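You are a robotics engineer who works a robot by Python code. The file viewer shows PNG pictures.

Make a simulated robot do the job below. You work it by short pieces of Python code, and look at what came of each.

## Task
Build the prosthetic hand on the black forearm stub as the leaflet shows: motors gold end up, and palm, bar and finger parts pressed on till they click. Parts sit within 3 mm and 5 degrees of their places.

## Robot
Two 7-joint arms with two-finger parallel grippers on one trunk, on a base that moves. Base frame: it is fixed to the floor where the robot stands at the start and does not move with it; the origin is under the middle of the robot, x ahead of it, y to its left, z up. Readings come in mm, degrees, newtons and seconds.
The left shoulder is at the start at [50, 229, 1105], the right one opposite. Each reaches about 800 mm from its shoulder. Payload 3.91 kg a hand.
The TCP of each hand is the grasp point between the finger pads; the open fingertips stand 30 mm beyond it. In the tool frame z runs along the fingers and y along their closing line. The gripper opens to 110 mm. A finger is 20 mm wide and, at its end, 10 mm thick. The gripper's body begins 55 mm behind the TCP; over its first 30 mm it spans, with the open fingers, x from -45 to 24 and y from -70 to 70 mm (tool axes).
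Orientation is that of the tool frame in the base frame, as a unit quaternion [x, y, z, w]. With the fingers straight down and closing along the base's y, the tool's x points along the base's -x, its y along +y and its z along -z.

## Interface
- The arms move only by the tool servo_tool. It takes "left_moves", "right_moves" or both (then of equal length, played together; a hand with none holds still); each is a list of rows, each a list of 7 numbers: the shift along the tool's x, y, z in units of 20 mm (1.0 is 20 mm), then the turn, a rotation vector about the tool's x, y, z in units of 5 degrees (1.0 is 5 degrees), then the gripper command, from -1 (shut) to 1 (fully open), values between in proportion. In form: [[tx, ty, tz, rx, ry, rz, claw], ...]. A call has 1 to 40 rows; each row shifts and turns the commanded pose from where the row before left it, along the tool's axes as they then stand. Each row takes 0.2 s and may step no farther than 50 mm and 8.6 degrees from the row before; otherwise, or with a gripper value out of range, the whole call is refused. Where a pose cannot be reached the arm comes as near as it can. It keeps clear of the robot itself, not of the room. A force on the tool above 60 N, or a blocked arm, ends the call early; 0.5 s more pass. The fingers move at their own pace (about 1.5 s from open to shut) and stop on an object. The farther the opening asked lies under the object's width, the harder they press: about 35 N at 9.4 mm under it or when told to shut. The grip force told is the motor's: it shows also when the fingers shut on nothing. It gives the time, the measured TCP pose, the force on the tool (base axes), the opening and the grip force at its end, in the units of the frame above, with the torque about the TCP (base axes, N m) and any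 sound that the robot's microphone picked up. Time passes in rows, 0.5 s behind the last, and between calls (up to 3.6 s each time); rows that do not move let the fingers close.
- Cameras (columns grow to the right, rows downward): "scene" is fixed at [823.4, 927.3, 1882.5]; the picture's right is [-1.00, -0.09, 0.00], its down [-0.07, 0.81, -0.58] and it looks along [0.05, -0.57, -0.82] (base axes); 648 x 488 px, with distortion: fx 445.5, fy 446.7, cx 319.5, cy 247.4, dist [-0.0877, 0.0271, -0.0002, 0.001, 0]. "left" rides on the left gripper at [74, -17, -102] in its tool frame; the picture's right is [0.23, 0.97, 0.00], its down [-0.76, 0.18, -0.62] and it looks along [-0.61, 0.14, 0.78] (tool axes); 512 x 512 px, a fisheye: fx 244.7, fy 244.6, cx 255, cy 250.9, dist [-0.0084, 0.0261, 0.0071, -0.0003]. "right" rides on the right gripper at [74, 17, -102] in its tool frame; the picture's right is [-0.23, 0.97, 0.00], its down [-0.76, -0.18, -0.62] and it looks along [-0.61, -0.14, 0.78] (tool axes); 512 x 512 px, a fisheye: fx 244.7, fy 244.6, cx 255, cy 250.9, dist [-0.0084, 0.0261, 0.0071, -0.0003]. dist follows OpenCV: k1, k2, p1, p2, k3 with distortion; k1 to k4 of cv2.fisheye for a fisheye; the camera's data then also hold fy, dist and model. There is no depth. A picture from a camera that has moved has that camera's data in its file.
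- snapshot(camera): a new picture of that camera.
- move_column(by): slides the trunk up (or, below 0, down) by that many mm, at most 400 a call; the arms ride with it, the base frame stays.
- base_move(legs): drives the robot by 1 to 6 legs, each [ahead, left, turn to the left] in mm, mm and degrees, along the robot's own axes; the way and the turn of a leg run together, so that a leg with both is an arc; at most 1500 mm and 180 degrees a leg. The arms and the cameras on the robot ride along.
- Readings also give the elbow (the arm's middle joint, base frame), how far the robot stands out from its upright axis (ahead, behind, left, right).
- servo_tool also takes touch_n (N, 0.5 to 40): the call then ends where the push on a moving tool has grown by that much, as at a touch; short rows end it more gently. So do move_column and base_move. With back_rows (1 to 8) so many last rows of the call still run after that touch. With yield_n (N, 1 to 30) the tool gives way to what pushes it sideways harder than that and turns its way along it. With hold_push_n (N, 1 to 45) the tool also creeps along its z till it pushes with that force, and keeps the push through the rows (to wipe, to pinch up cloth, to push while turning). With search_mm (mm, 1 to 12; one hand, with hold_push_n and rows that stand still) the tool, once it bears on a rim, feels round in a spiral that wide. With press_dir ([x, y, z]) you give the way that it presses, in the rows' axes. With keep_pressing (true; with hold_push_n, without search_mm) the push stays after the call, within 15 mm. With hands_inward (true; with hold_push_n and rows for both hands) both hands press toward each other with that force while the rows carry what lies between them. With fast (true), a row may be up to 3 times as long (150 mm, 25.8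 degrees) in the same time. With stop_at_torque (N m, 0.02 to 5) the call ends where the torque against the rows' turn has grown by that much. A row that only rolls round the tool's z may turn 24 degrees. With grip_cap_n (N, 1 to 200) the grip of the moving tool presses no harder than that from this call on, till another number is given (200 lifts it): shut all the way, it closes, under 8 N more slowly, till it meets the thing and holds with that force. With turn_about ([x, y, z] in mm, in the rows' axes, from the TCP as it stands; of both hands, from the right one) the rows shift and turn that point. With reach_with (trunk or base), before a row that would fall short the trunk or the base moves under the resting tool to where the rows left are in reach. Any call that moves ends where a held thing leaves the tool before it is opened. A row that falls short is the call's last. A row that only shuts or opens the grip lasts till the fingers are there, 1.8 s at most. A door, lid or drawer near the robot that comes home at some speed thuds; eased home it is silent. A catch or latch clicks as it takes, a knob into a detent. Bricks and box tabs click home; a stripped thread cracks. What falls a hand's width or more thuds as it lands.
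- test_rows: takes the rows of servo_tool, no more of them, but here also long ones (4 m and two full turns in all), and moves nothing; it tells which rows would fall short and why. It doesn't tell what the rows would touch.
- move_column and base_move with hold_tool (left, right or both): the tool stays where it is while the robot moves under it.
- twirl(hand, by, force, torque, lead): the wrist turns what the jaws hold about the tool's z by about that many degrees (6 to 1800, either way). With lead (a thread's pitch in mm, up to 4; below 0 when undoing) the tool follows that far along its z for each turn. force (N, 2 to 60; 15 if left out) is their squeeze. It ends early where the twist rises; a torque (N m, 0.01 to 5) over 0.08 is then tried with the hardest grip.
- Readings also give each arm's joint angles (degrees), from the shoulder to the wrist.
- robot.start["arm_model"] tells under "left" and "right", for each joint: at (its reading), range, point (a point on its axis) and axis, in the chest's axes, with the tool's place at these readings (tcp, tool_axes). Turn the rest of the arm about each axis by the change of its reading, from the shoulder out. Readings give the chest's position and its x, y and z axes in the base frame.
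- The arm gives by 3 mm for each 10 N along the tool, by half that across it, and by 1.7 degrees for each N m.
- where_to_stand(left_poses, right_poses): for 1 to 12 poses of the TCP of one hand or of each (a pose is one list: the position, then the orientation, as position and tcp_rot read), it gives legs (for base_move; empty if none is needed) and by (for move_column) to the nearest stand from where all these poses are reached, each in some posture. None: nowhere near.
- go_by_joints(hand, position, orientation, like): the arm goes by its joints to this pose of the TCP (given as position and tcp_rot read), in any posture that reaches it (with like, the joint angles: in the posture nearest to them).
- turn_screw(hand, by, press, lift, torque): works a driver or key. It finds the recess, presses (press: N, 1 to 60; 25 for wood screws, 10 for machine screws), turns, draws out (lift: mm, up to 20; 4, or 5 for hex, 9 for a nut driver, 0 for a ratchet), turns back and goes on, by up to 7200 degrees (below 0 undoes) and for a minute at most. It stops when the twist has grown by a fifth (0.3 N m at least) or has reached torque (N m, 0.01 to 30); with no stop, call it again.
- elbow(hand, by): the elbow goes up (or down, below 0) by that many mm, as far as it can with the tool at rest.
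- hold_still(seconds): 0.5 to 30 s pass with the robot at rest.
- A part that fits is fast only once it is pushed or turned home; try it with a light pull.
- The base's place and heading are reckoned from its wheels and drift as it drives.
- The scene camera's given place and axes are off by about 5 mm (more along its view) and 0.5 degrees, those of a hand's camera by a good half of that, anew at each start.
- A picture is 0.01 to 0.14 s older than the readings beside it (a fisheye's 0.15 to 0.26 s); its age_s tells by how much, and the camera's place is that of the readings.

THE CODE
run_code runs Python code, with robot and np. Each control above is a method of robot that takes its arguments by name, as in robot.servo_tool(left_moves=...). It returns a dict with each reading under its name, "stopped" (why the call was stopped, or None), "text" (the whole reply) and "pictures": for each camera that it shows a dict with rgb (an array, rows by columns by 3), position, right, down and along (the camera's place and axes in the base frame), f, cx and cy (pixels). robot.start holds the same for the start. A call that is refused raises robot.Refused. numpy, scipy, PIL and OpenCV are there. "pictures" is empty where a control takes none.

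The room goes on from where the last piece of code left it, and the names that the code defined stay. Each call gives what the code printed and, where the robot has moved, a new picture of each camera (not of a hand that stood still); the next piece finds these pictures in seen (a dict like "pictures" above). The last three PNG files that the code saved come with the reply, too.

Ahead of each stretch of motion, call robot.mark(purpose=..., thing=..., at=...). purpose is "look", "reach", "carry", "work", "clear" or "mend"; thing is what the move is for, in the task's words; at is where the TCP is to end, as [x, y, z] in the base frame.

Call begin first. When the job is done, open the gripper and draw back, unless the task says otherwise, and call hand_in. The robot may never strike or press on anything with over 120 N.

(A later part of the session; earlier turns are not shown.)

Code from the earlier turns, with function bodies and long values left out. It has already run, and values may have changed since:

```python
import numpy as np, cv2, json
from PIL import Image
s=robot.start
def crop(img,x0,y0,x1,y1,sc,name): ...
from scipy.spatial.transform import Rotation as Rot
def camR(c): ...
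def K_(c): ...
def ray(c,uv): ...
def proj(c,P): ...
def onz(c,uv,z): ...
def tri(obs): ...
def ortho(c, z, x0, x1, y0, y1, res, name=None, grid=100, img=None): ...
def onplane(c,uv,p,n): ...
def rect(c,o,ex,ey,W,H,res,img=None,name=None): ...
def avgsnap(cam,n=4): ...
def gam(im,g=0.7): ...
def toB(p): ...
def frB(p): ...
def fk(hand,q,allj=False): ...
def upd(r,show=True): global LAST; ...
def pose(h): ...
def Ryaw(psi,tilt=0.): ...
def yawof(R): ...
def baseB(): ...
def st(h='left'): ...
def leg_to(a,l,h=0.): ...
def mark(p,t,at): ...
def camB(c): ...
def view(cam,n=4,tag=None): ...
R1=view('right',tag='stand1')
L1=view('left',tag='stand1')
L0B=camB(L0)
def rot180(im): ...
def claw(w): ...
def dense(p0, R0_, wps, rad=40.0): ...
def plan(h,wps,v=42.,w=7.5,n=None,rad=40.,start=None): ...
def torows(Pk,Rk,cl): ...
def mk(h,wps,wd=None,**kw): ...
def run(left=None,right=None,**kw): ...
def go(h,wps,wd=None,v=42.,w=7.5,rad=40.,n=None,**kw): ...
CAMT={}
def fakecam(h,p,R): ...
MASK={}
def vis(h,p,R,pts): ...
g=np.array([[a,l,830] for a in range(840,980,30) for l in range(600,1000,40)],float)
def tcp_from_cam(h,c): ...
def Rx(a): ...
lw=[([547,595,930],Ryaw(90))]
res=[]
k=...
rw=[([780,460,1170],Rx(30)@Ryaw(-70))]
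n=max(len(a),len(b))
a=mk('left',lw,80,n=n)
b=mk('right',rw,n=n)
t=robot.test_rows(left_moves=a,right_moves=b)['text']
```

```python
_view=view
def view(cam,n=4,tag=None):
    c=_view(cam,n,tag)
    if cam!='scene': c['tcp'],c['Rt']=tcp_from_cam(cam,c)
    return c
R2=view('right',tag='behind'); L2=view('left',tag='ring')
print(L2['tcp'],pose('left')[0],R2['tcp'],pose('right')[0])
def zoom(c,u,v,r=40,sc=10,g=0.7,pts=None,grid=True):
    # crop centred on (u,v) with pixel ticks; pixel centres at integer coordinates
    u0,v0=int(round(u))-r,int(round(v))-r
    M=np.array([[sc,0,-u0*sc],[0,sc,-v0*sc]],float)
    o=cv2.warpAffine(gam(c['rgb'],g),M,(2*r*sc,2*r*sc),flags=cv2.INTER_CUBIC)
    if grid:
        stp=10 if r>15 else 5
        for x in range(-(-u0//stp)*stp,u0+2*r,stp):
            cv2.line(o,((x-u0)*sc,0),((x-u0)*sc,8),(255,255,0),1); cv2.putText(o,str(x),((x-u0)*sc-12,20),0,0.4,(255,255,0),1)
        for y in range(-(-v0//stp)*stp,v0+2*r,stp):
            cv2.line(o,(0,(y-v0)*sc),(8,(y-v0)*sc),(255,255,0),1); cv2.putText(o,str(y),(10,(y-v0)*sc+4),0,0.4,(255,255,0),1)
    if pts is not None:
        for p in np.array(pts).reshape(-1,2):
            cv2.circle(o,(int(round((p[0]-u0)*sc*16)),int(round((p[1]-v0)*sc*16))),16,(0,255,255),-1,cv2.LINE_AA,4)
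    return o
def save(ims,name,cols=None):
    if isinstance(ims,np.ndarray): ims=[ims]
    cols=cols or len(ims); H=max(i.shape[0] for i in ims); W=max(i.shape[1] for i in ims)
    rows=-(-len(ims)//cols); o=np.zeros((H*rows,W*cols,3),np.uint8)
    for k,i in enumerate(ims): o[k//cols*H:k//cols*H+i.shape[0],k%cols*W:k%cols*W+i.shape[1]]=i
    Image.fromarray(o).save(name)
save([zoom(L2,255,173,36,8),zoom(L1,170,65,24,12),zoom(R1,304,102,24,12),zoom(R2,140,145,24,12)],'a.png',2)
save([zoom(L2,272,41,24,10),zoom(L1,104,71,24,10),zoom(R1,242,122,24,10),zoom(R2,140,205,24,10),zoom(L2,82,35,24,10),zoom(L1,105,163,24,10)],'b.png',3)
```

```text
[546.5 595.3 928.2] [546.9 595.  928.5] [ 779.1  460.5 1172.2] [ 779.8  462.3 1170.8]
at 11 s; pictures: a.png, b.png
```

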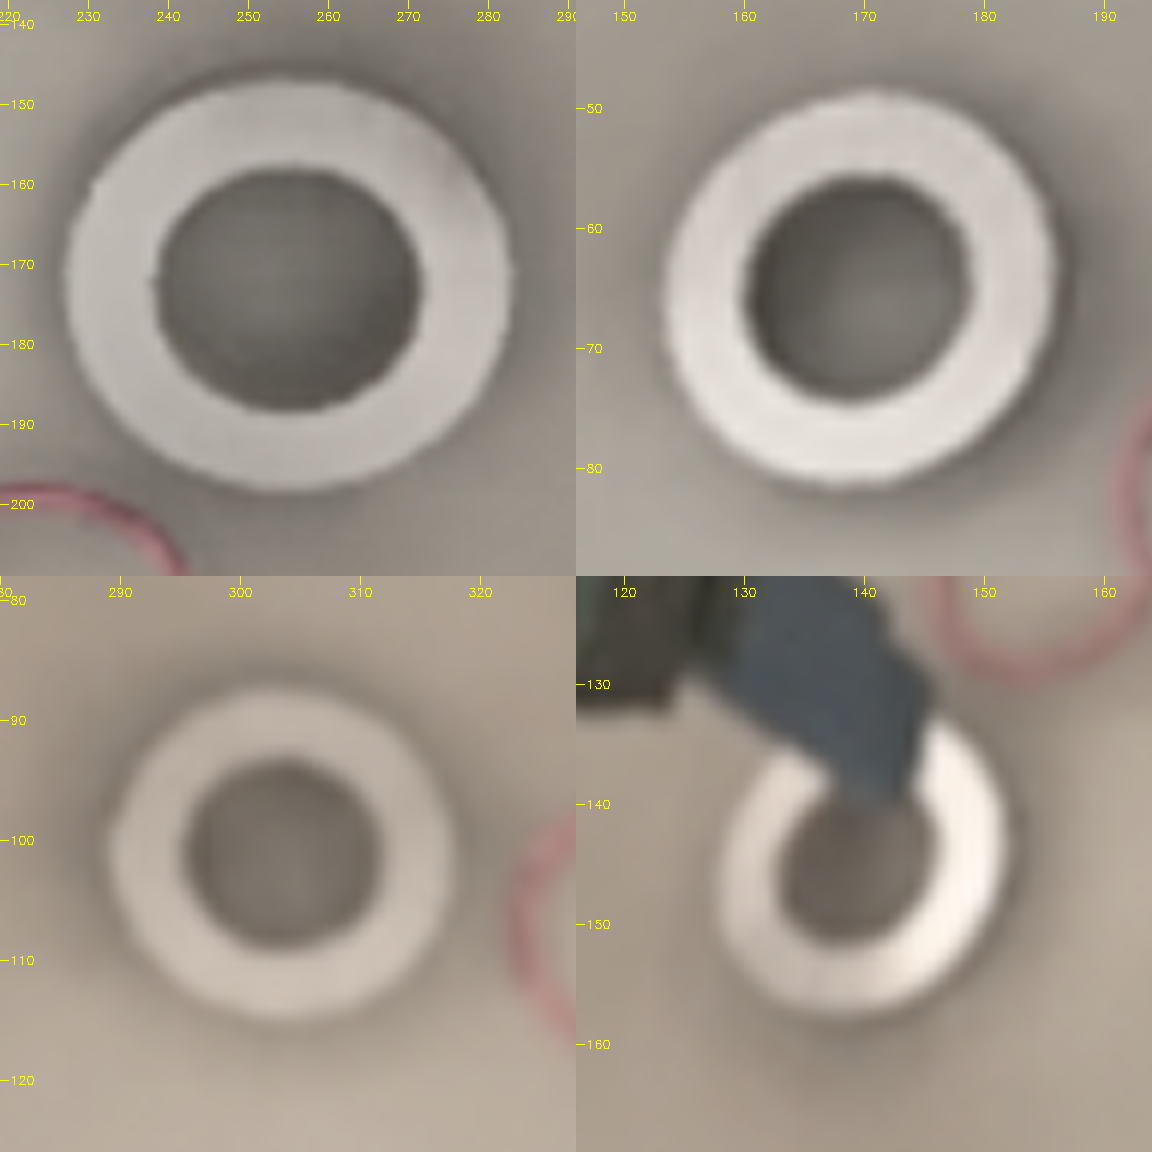

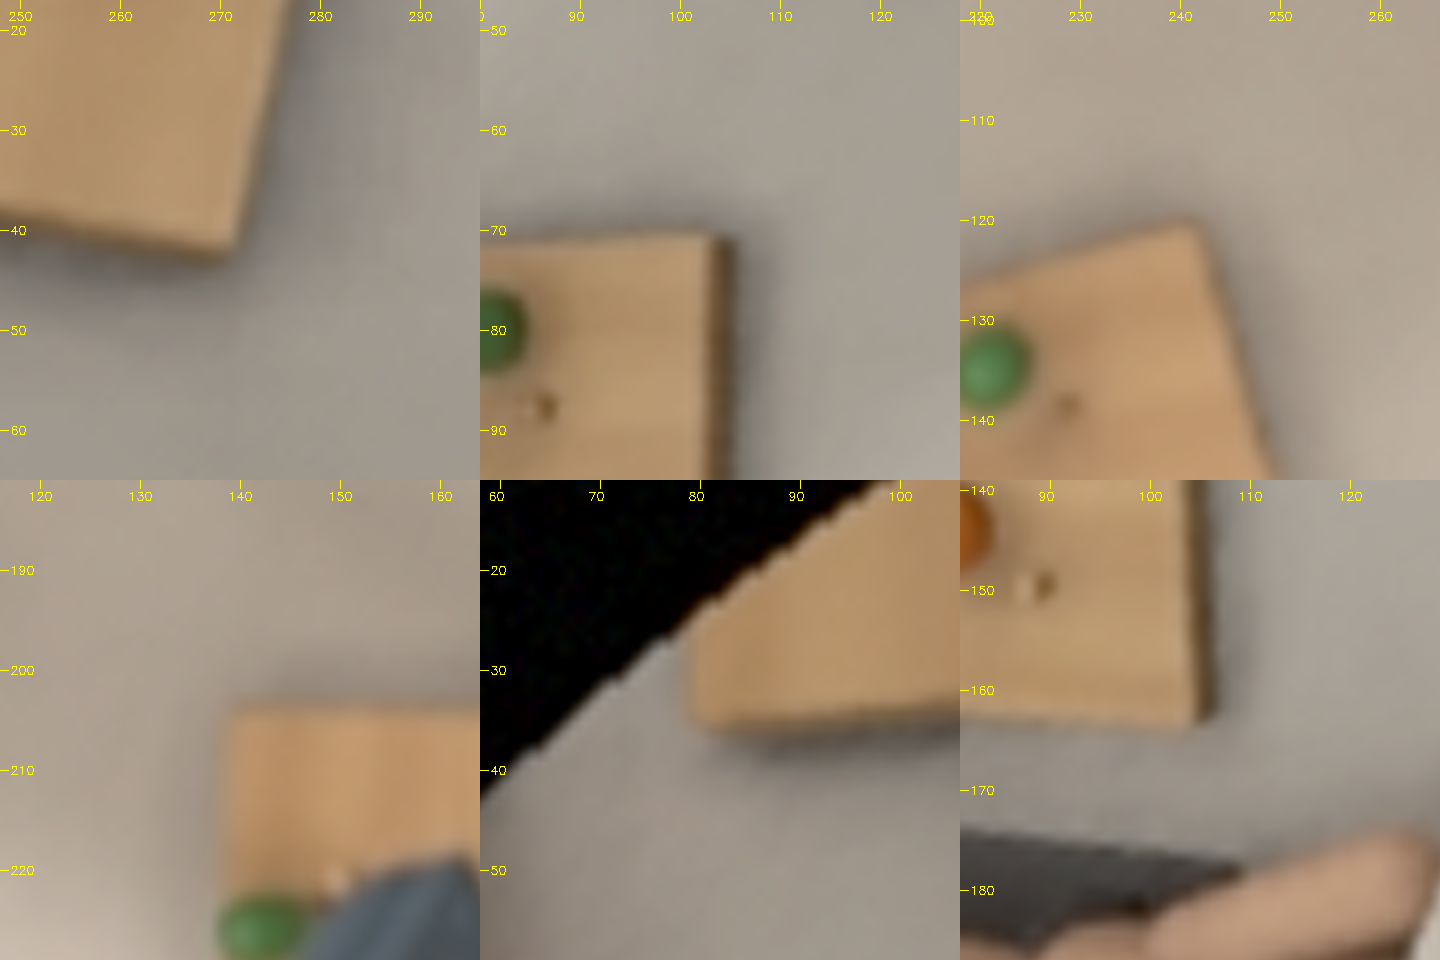

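```python
o=[(L2,(255.0,172.8)),(L1,(169.6,65.1)),(R1,(303.6,101.2)),(R2,(139.6,144.6))]
print(tri(o)); print('L',tri(o[:2])); print('R',tri(o[2:]))
o=[(L2,(271.6,42)),(L1,(103,70.4)),(R1,(241.8,119.7)),(R2,(138.3,203.4))]
print(tri(o)); print('L',tri(o[:2])); print('R',tri(o[2:]))
print(tri([(L2,(79,35)),(L1,(104.5,163.8))]))
for z in (790.,800.,810.):
    a=onz(L2,[(227.2,172.8),(283,172.8),(238.3,172.8),(271.8,172.8),(255,146.7),(255,198.6),(255,172.8)],z); print(z,np.linalg.norm(a[0]-a[1]),np.linalg.norm(a[2]-a[3]),np.linalg.norm(a[4]-a[5]),a[6])
print(onz(L2,(271.6,42),800.)-onz(L2,(79,35),800.))
```

```text
(array([544.6, 602.4, 810.6]), [array([0.4, 1.9]), array([-1.3, -4.7]), array([2. , 1.5]), array([2.4, 1.1])])
L (array([548.3, 603.2, 804. ]), [array([-3.6, -0.6]), array([ 0.1, -2.1])])
R (array([541.1, 600.7, 816.3]), [array([1.4, 0. ]), array([-0.3,  1.2])])
(array([558.6, 479. , 808.3]), [array([ 2.6, -1.7]), array([-2. , -4.3]), array([2.9, 1.1]), array([2.8, 0.1])])
L (array([563.1, 480.4, 803.6]), [array([-3.5, -0.7]), array([-0. , -1.7])])
R (array([554.6, 476.7, 815. ]), [array([ 1.1, -0.1]), array([-0.2,  1. ])])
(array([742.7, 486.7, 800.8]), [array([-2.5, -1.4]), array([ 0.9, -1.1])])
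790.0 57.57230051817548 34.48360545999791 58.23030454555792 [543.6 608.  790. ]
800.0 55.17045235304502 33.04499029687746 55.801005232017815 [544.5 604.4 800. ]
810.0 52.768604187914654 31.606375133756977 53.371705918477495 [545.3 600.8 810. ]
[-180.2   -8.5    0. ]
at 11 s; pictures: none, as the robot has not moved
```

```python
def toolpts(c,P): return c['tcp']+np.array(P,float)@c['Rt'].T
ims=[]
for c,w in((L1,110.1),(L2,79.9)):
    for sg in(-1,1):
        P=[[x,sg*(w/2+dy),z] for x in(-10,0,10) for dy in (0,) for z in(30,20,10,0)]+[[10,sg*(w/2+10),30]]
        uv=proj(c,toolpts(c,P)); m=uv.mean(0)
        ims.append(zoom(c,m[0],m[1],36,9,0.45,uv))
save(ims,'a.png',2)
```

```text
at 11 s; pictures: a.png
```

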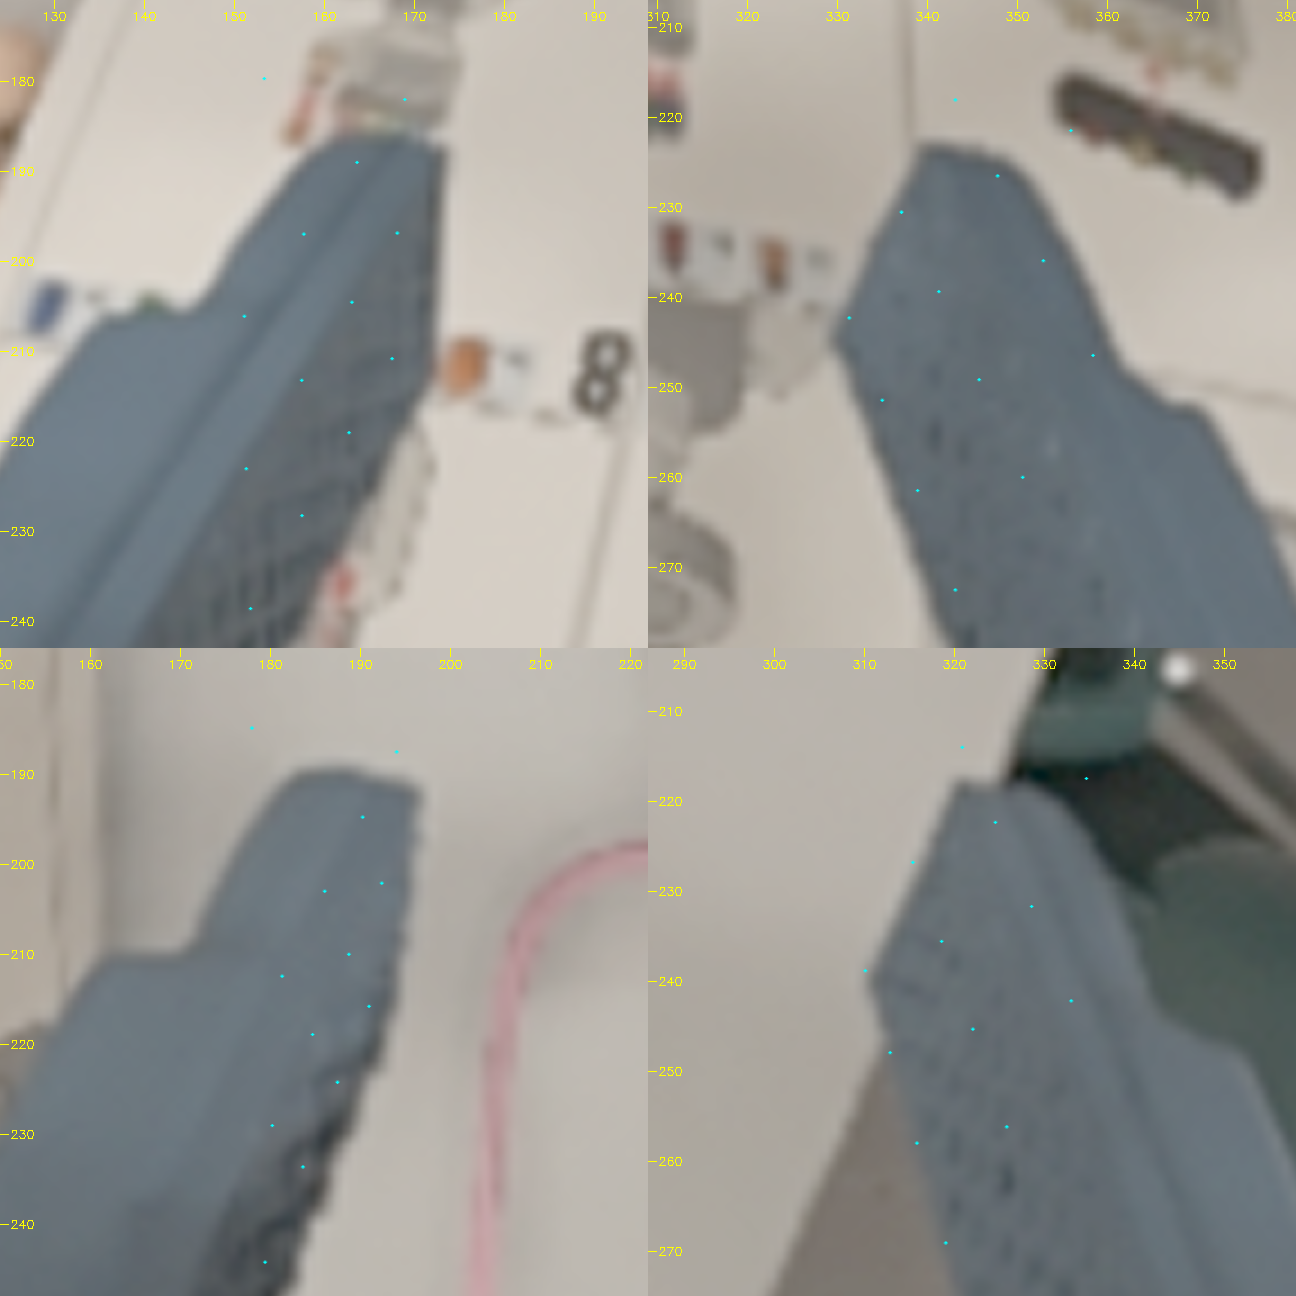

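```python
from scipy.optimize import least_squares
obsF=[(110.1,-1,1,(173.6,187.2)),(110.1,-1,-1,(172.5,213.8)),(110.1,1,1,(339.3,222.8)),(110.1,1,-1,(329.3,245.0)),
      (79.9,-1,1,(196.8,191.6)),(79.9,1,1,(320.3,217.6)),(79.9,1,-1,(310.0,240.3))]
ct=fakecam('left',np.zeros(3),np.eye(3))
def f(x):
    return np.concatenate([proj(ct,np.array([sx*x[3],sg*(w/2+x[4]),30])+x[:3])-uv for w,sg,sx,uv in obsF])
r_=least_squares(f,[0,0,0,10,0]); print(r_.x,r_.fun)
for w,sg,sx,uv in obsF: print(w,sg,sx,onplane(ct,uv,np.array([0,sg*w/2,0]),np.array([0,1.,0])),onplane(ct,uv,np.array([0,0,30.]),np.array([0,0,1.])))
# right camera, same finger corners
save([zoom(R1,162,228,24,12,0.45),zoom(R1,350,190,24,12,0.45),zoom(L0B,170,200,24,12,0.45),zoom(L0B,338,232,24,12,0.45)],'a.png',2)
S2=view('scene'); crop(gam(S2['rgb']),295,30,395,130,10,'b.png')
```

```text
[-5.   2.1  5.4  9.8  0.9] [ 0.1  0.7 -0.3  0.3  0.5 -0.5 -0.3 -0.6  0.   0.1 -0.1 -0.2  0.1  0.1]
110.1 -1 1 [  3.2 -55.   39.5] [  8.  -52.6  30. ]
110.1 -1 -1 [-17.9 -55.   40.8] [-10.9 -52.2  30. ]
110.1 1 1 [ 6.8 55.  30.5] [ 7.  54.8 30. ]
110.1 1 -1 [-11.3  55.   29.3] [-11.7  55.4  30. ]
79.9 -1 1 [  1.1 -40.   43.1] [  7.6 -38.   30. ]
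79.9 1 1 [ 8.1 40.  28.6] [ 7.4 40.6 30. ]
79.9 1 -1 [-10.6  40.   29.1] [-11.2  40.3  30. ]
at 11 s; pictures: a.png, b.png
```

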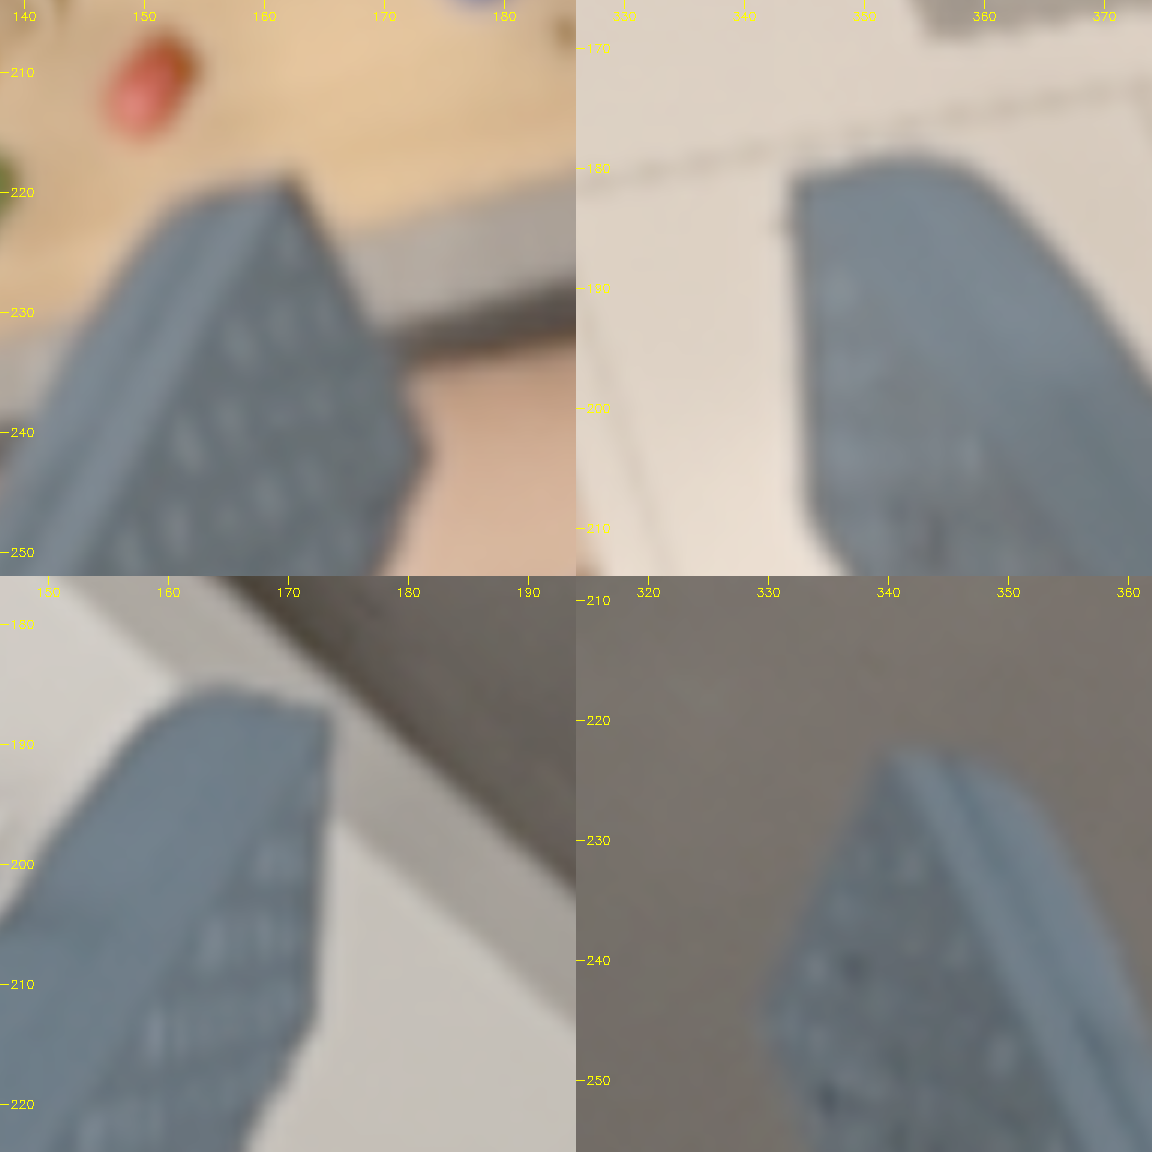

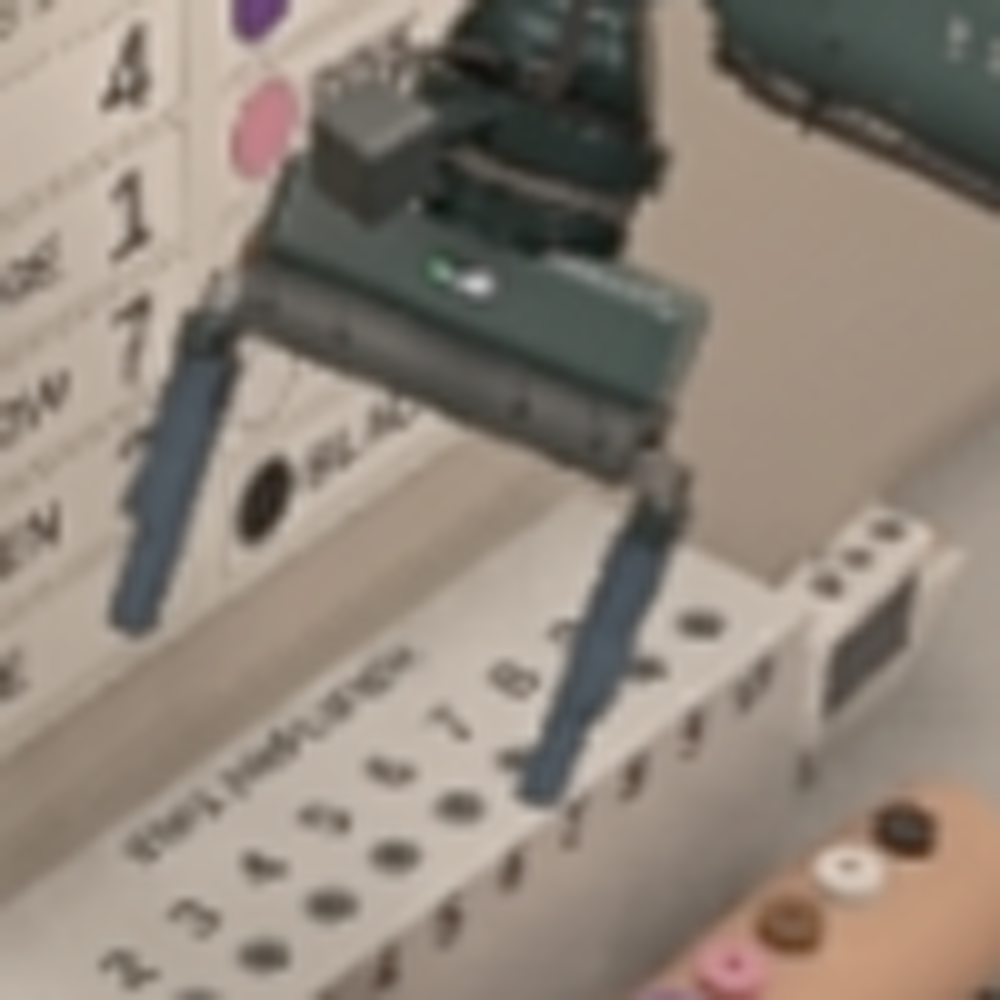

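```python
CAL={'left':np.zeros(6),'right':np.zeros(6)}
def calcam(c,x=None):
    h=c['cam']; x=CAL[h] if x is None else x
    d=dict(c); t,Rc=CAMT[h]
    d['position']=c['tcp']+c['Rt']@(t+x[:3]); M=c['Rt']@Rot.from_rotvec(np.radians(x[3:6])).as_matrix()@Rc
    d['right'],d['down'],d['along']=M[:,0],M[:,1],M[:,2]; return d
def toolcam(h,x=None):
    c=dict(L1 if h=='left' else R1); c['tcp']=np.zeros(3); c['Rt']=np.eye(3); return calcam(c,x)
for c in (L1,R1): c['tcp'],c['Rt']=tcp_from_cam(c['cam'],c)
obsFR=[(109.9,-1,1,(162.3,218.7)),(109.9,-1,-1,(173.8,241.7)),(109.9,1,1,(343.7,180.8)),(109.9,1,-1,(345,208.8))]
P0={'leafBR':(640,590,800),'bd_fl':(560,479,806),'bd_bl':(740,486,806),'pinkloop':(590,630,800)}
ims=[]
for c in (L1,L2,R1,R2):
    for k in('leafBR','bd_bl'):
        uv=proj(c,P0[k]); ims.append(zoom(c,uv[0],uv[1],16,11))
save(ims,'a.png',4)
```

```text
at 11 s; pictures: a.png
```

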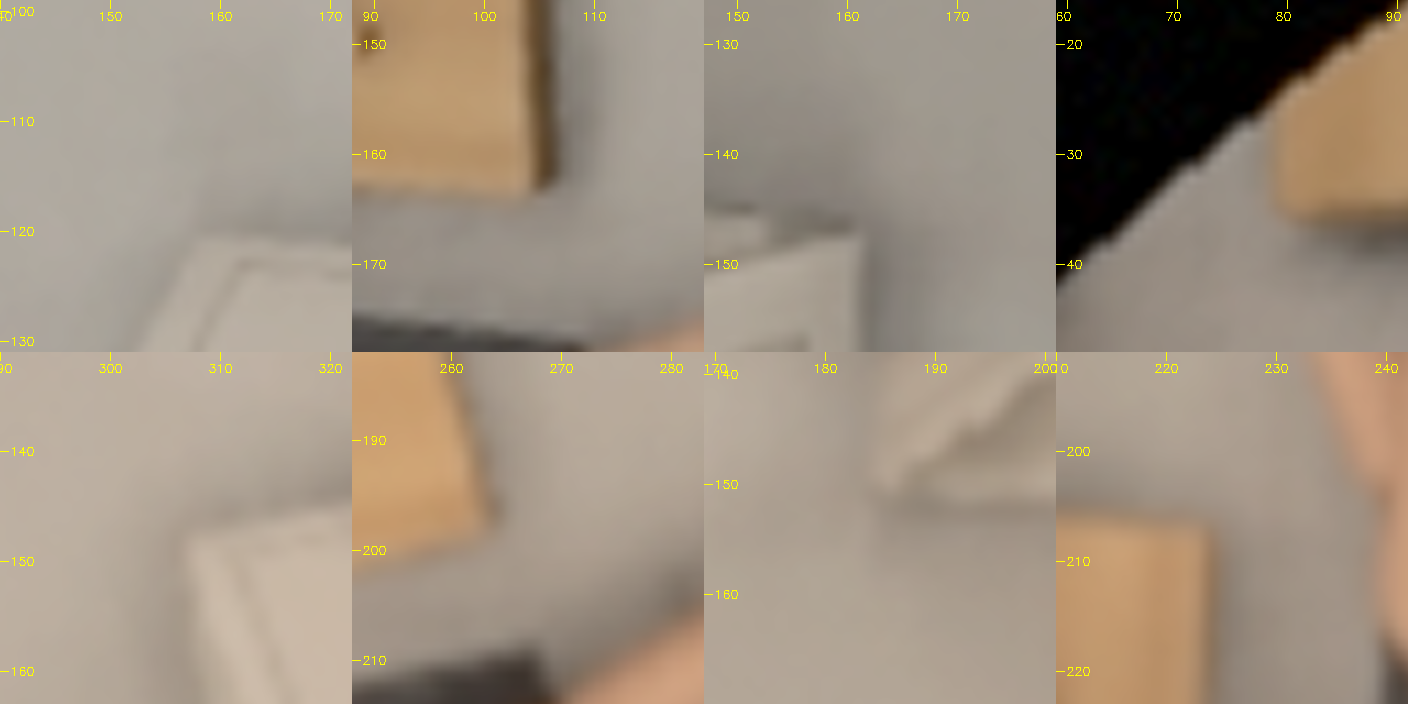

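```python
OBS=[(L2,'ring',(255.0,172.8)),(L1,'ring',(169.6,65.1)),(R1,'ring',(303.6,101.2)),(R2,'ring',(139.6,144.6)),
(L2,'bd_fl',(271.6,42)),(L1,'bd_fl',(103,70.4)),(R1,'bd_fl',(241.8,119.7)),(R2,'bd_fl',(138.3,203.4)),
(L2,'bd_bl',(78.8,35)),(L1,'bd_bl',(104.4,164.1)),(R1,'bd_bl',(263.7,198.5)),(R2,'bd_bl',(224,206.5)),
(L2,'leafBR',(161.5,147)),(L1,'leafBR',(157.7,120.2)),(R1,'leafBR',(306.8,147.5)),(R2,'leafBR',(184.3,151))]
FOBS={'left':obsF,'right':obsFR}
def bundle(OBS,sp=0.5,sr=0.1,verbose=True):
    names=sorted({o[1] for o in OBS}); vs=[]
    for o in OBS:
        if not any(o[0] is v for v in vs): vs.append(o[0])
    vi=[next(i for i,v in enumerate(vs) if v is o[0]) for o in OBS]
    X0=[tri([(calcam(o[0]),o[2]) for o in OBS if o[1]==n])[0] for n in names]
    nv=len(vs)
    def f(x,det=False):
        cal={'left':x[:6],'right':x[6:12]}; dv=x[12:12+6*nv].reshape(nv,6); X=x[12+6*nv:].reshape(-1,3)
        cs=[]
        for v,d in zip(vs,dv):
            v=dict(v); v['tcp']=v['tcp']+d[:3]; v['Rt']=Rot.from_rotvec(np.radians(d[3:])).as_matrix()@v['Rt']; cs.append(calcam(v,cal[v['cam']]))
        r1=np.array([proj(cs[i],X[names.index(o[1])])-o[2] for o,i in zip(OBS,vi)])
        r2=[]
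        for h in cal:
            ct=toolcam(h,cal[h]); r2+=[proj(ct,[sx*10,sg*w/2,30])-uv for w,sg,sx,uv in FOBS[h]]
        r2=np.array(r2)
        if det: return r1,r2,dv,X
        pri=np.r_[x[:12]/np.tile([3,3,3,.35,.35,.35],2),(dv/np.array([sp]*3+[sr]*3)).ravel()]
        return np.r_[r1.ravel()/0.4,r2.ravel()/0.7,pri]
    r_=least_squares(f,np.r_[CAL['left'],CAL['right'],np.zeros(6*nv),np.ravel(X0)])
    r1,r2,dv,X=f(r_.x,True); sd=np.sqrt(np.diag(np.linalg.inv(r_.jac.T@r_.jac)))
    if verbose:
        print('left',np.round(r_.x[:6],2).tolist(),'sd',np.round(sd[:6],2).tolist()); print('right',np.round(r_.x[6:12],2).tolist(),'sd',np.round(sd[6:12],2).tolist())
        print('res',r1.ravel()); print('fing',r2.ravel()); print(np.round(dv,2).tolist())
        for n,p in zip(names,X): print(n,p)
    return r_.x[:6],r_.x[6:12],dict(zip(names,X))
cl,cr,PT=bundle(OBS)
```

```text
left [3.51, -0.99, -3.72, 0.25, 0.17, 0.08] sd [0.6, 0.63, 0.5, 0.19, 0.18, 0.15]
right [-5.31, -0.82, 7.15, -0.21, -0.17, -0.38] sd [0.48, 0.5, 0.52, 0.13, 0.13, 0.16]
res [ 0.   0.2 -0.1 -0.2  0.  -0.   0.4  0.3  0.3  0.2 -0.3  0.2  0.1  0.1  0.5  0.1 -0.1 -0.2  0.2  0.3  0.5 -0.4 -0.1  0.2 -0.4 -0.2  0.6 -0.2 -0.7  0.1 -0.5
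 -0.4]
fing [ 0.2  0.2 -0.3  0.8  0.7 -0.9 -0.6 -0.   0.4 -0.3 -0.3 -0.7 -0.4  0.6 -0.3 -1.4  0.6  0.8 -0.  -0.7 -0.2  1.4]
[[-0.03, -0.02, 0.32, -0.01, -0.02, -0.1], [0.01, 0.22, 0.0, 0.04, 0.01, 0.06], [-0.08, -0.08, -0.18, -0.03, 0.04, 0.02], [0.1, -0.12, -0.13, -0.03, -0.06, 0.03]]
bd_bl [740.7 483.3 807.2]
bd_fl [561.5 475.7 805.5]
leafBR [644.4 591.3 800.7]
ring [546.7 599.8 805.4]
at 11 s; pictures: none, as the robot has not moved
```

```python
CAL['left'],CAL['right']=cl,cr
for psi in(-110,-125,-135):
  for wr in ([560,180,1280],[520,100,1250],[600,250,1300]):
    R=Ryaw(psi,-50); p=np.array(wr)+190*R[:,2]
    rows=mk('right',[(p,R)])
    print(psi,wr,p,R[:,2],len(rows),robot.test_rows(right_moves=rows)['text'][:150])
```

```text
-110 [560, 180, 1280] [ 510.2   43.2 1157.9] [-0.3 -0.7 -0.6] 14 right hand would fall short: row 12, 13, 14 (row 12: joint 3, 6 at its end (1 is at the shoulder); short by 23.0 mm and 4.0 degrees; another posture o
-110 [520, 100, 1250] [ 470.2  -36.8 1127.9] [-0.3 -0.7 -0.6] 16 right hand would fall short: row 13, 14, 15, 16 (row 13: joint 3, 6 at its end (1 is at the shoulder); short by 21.0 mm and 3.0 degrees; another postu
-110 [600, 250, 1300] [ 550.2  113.2 1177.9] [-0.3 -0.7 -0.6] 14 right hand would fall short: row 13, 14 (row 13: joint 3, 6 at its end (1 is at the shoulder); short by 19.0 mm and 4.0 degrees; another posture of th
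-125 [560, 180, 1280] [ 476.5   60.8 1157.9] [-0.4 -0.6 -0.6] 15 right hand would fall short: row 12, 13, 14, 15 (row 12: joint 3, 6 at its end (1 is at the shoulder); short by 37.0 mm and 7.0 degrees; another postu
-125 [520, 100, 1250] [ 436.5  -19.2 1127.9] [-0.4 -0.6 -0.6] 16 right hand would fall short: row 12, 13, 14, 15, 16 (row 12: joint 3, 6 at its end (1 is at the shoulder); short by 42.0 mm and 7.0 degrees; another p
-125 [600, 250, 1300] [ 516.5  130.8 1177.9] [-0.4 -0.6 -0.6] 15 right hand would fall short: row 12, 13, 14, 15 (row 12: joint 3, 6 at its end (1 is at the shoulder); short by 5.0 mm and 1.0 degrees; another postur
-135 [560, 180, 1280] [ 457.1   77.1 1157.9] [-0.5 -0.5 -0.6] 16 right hand would fall short: row 12, 13, 14, 15, 16 (row 12: joint 3, 6 at its end (1 is at the shoulder); short by 26.0 mm and 5.0 degrees; another p
-135 [520, 100, 1250] [ 417.1   -2.9 1127.9] [-0.5 -0.5 -0.6] 16 right hand would fall short: row 11, 12, 13, 14, 15, 16 (row 11: joint 3, 6 at its end (1 is at the shoulder); short by 22.0 mm and 4.0 degrees; anoth
-135 [600, 250, 1300] [ 497.1  147.1 1177.9] [-0.5 -0.5 -0.6] 16 right hand would fall short: row 13, 14, 15, 16 (row 13: joint 3, 6 at its end (1 is at the shoulder); short by 26.0 mm and 6.0 degrees; another postu
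at 11 s; pictures: scene
```

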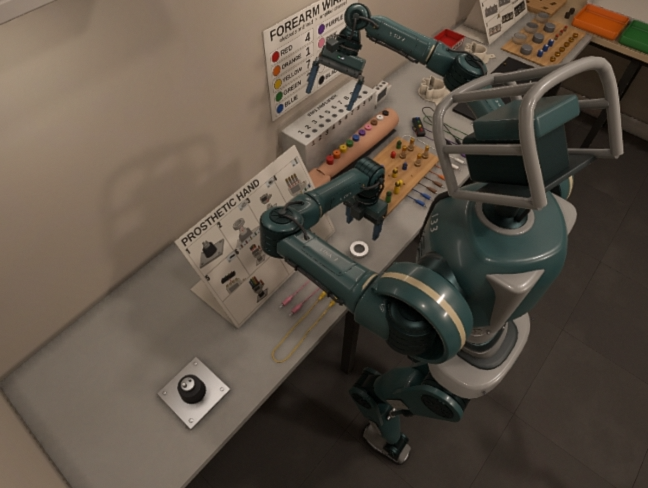

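```python
gr=np.array([[a,l,820] for a in range(-2000,500,200) for l in range(-1700,700,200)],float)
def vis2(p,R):
    c=fakecam('right',np.array(p,float),R); uv=proj(c,gr); ok=(uv>2).all(1)&(uv<509).all(1)
    ui=np.clip(uv,0,511).astype(int); return (ok&(MASK['right'][ui[:,1],ui[:,0]]>0)).mean()
res=[]
for psi in range(-170,1,20):
  for az in range(-160,-40,20):
    for tl in(25,35,45,55):
        ax=np.array([np.sin(np.radians(az)),-np.cos(np.radians(az)),0])
        R=Rot.from_rotvec(ax*np.radians(tl)).as_matrix()@Ryaw(psi)
        res.append((round(vis2(np.array([520,80,1220])+190*R[:,2],R),2),psi,az,tl,R))
res.sort(key=lambda x:-x[0]); k=0
for v_,psi,az,tl,R in res[:120]:
    p=np.array([520,80,1220])+190*R[:,2]
    t=robot.test_rows(right_moves=mk('right',[(p,R)]))['text']
    if 'short' not in t:
        print(v_,psi,az,tl,p,R[:,2]); k+=1
        if k>8: break
```

```text
0.7 -110 -120 35 [ 465.5  -14.4 1064.4] [-0.3 -0.5 -0.8]
0.63 -150 -120 45 [ 452.8  -36.4 1085.6] [-0.4 -0.6 -0.7]
0.63 -130 -100 55 [ 493.   -73.3 1111. ] [-0.1 -0.8 -0.6]
0.62 -110 -100 55 [ 493.   -73.3 1111. ] [-0.1 -0.8 -0.6]
0.58 -90 -120 35 [ 465.5  -14.4 1064.4] [-0.3 -0.5 -0.8]
0.56 -110 -100 45 [ 496.7  -52.3 1085.6] [-0.1 -0.7 -0.7]
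0.56 -90 -100 55 [ 493.   -73.3 1111. ] [-0.1 -0.8 -0.6]
0.55 -90 -100 45 [ 496.7  -52.3 1085.6] [-0.1 -0.7 -0.7]
0.53 -170 -120 45 [ 452.8  -36.4 1085.6] [-0.4 -0.6 -0.7]
at 11 s; pictures: scene
```

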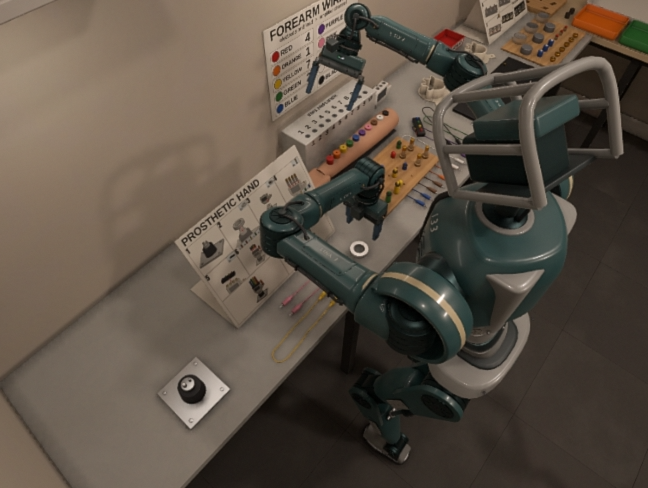

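```python
def Rlean(psi,az,tl):
    ax=np.array([np.sin(np.radians(az)),-np.cos(np.radians(az)),0]); return Rot.from_rotvec(ax*np.radians(tl)).as_matrix()@Ryaw(psi)
R=Rlean(-110,-120,35); p=np.array([520,80,1220])+190*R[:,2]
b=mk('right',[(p,R)]); a=mk('left',[([546.7,599.8,852],Ryaw(90))],72,n=len(b))
mark('reach','wrist ring',[546.7,599.8,828])
run(a,b); st('left'); st('right')
R3=view('right',8,'room'); L3=view('left',4,'ring')
crop(rot180(gam(R3['rgb'])),0,130,512,512,2.8,'a.png')
```

```text
stopped: None
left joints allow a turn about the tool's z of: [170.0, -200.0]
right joints allow a turn about the tool's z of: [250.0, -90.0]
left B [546.5 600.5 853. ] yaw 89.9 z-axis [ -0.2   0.1 -57.3] F [-0.2 -0.6 -1. ] T [  7. -44. -20.] w 71.8 g 0.1
   q [79.4, 1.4, -108.4, 90.3, -101.1, 71.8, 1.8] elbow [ 540.8  884.2 1140. ] base [188.7 661.3   0.5] chest z 1203.5 t 14.3
right B [ 463.6  -16.  1066. ] yaw -112.3 z-axis [-16.5 -28.3 -47. ] F [-0.4  0.1  0.7] T [-3. 22. 20.] w 109.9 g 0.1
   q [98.1, 97.5, -93.7, 92.3, -123.6, 107.8, -80.7] elbow [ 220.5  124.3 1200.8] base [188.7 661.3   0.5] chest z 1203.5 t 14.3
at 14 s; pictures: scene, right, left, a.png
```

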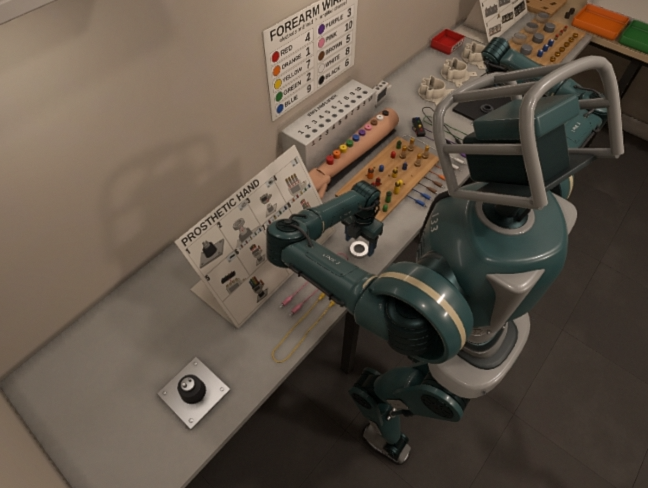

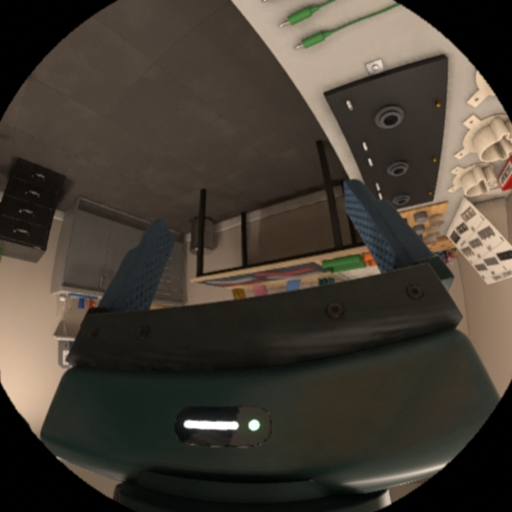

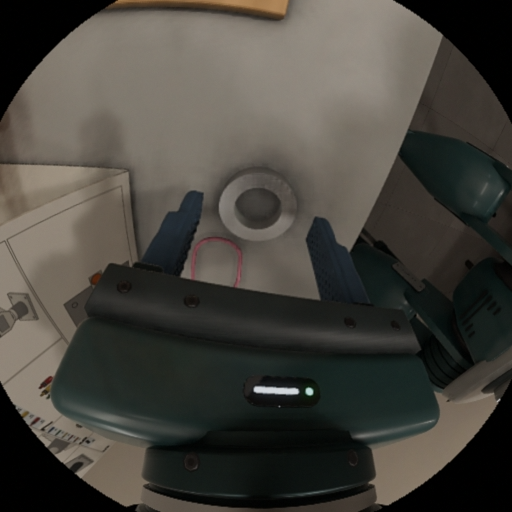

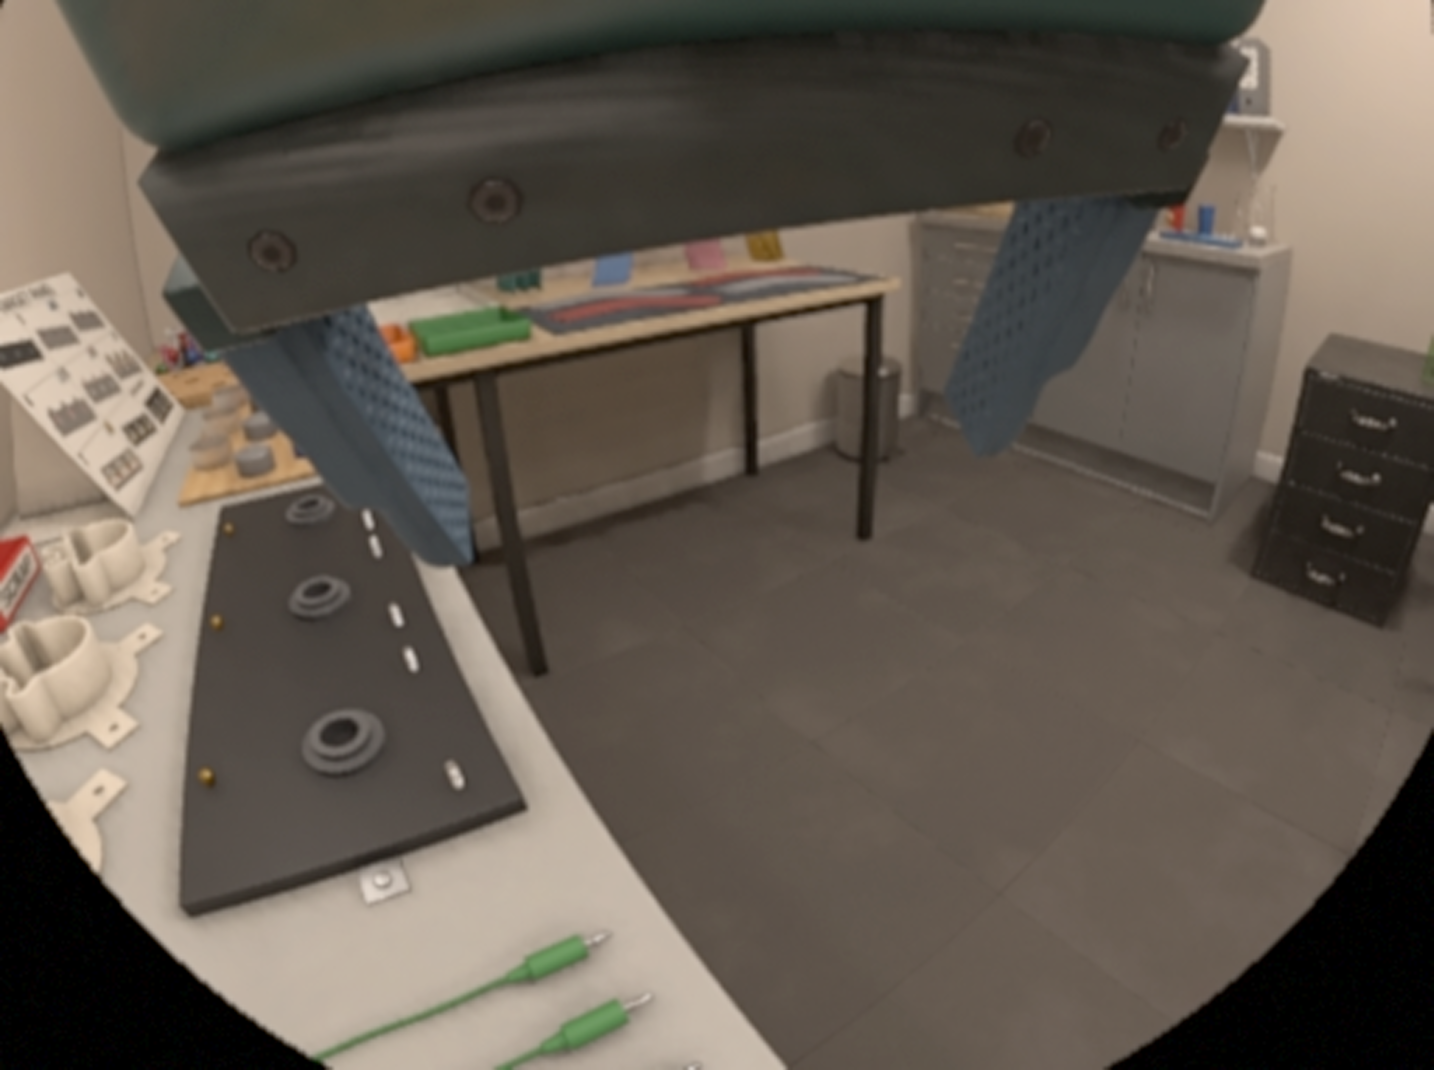

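```python
def rectify(c,az,el,fov,W,H,g=0.7):
    az,el=np.radians([az,el]); fw=np.array([np.cos(az)*np.cos(el),np.sin(az)*np.cos(el),np.sin(el)])
    rt=np.array([np.sin(az),-np.cos(az),0]); dn=np.cross(fw,rt); f=W/2/np.tan(np.radians(fov/2))
    a,b=np.meshgrid(np.arange(W)-W/2,np.arange(H)-H/2)
    uv=proj(c,c['position']+fw*f+a[...,None]*rt+b[...,None]*dn).astype(np.float32)
    return cv2.remap(gam(c['rgb'],g),uv[...,0],uv[...,1],cv2.INTER_CUBIC)
save(rectify(R3,-110,-13,50,1500,600),'a.png')
save(rectify(R3,-155,-8,45,1400,900),'b.png')
save(rectify(R3,-80,-15,35,1200,700),'c.png')
for nm,uv in [('bench2 leg1',(318.5,141)),('bench2 leg2',(202,190)),('cab1',(79,198)),('cab2',(181,231)),('drw1',(63,176)),('drw2',(17,159))]:
    print(nm,onz(R3,uv,0.))
```

```text
bench2 leg1 [  256.4 -1170.      0. ]
bench2 leg2 [ -807.3 -1192.4     0. ]
cab1 [-1803.  -424.     0.]
cab2 [-1691.4 -1718.6     0. ]
drw1 [-1509.4  -161.2     0. ]
drw2 [-1533.    260.9     0. ]
at 14 s; pictures: a.png, b.png, c.png
```

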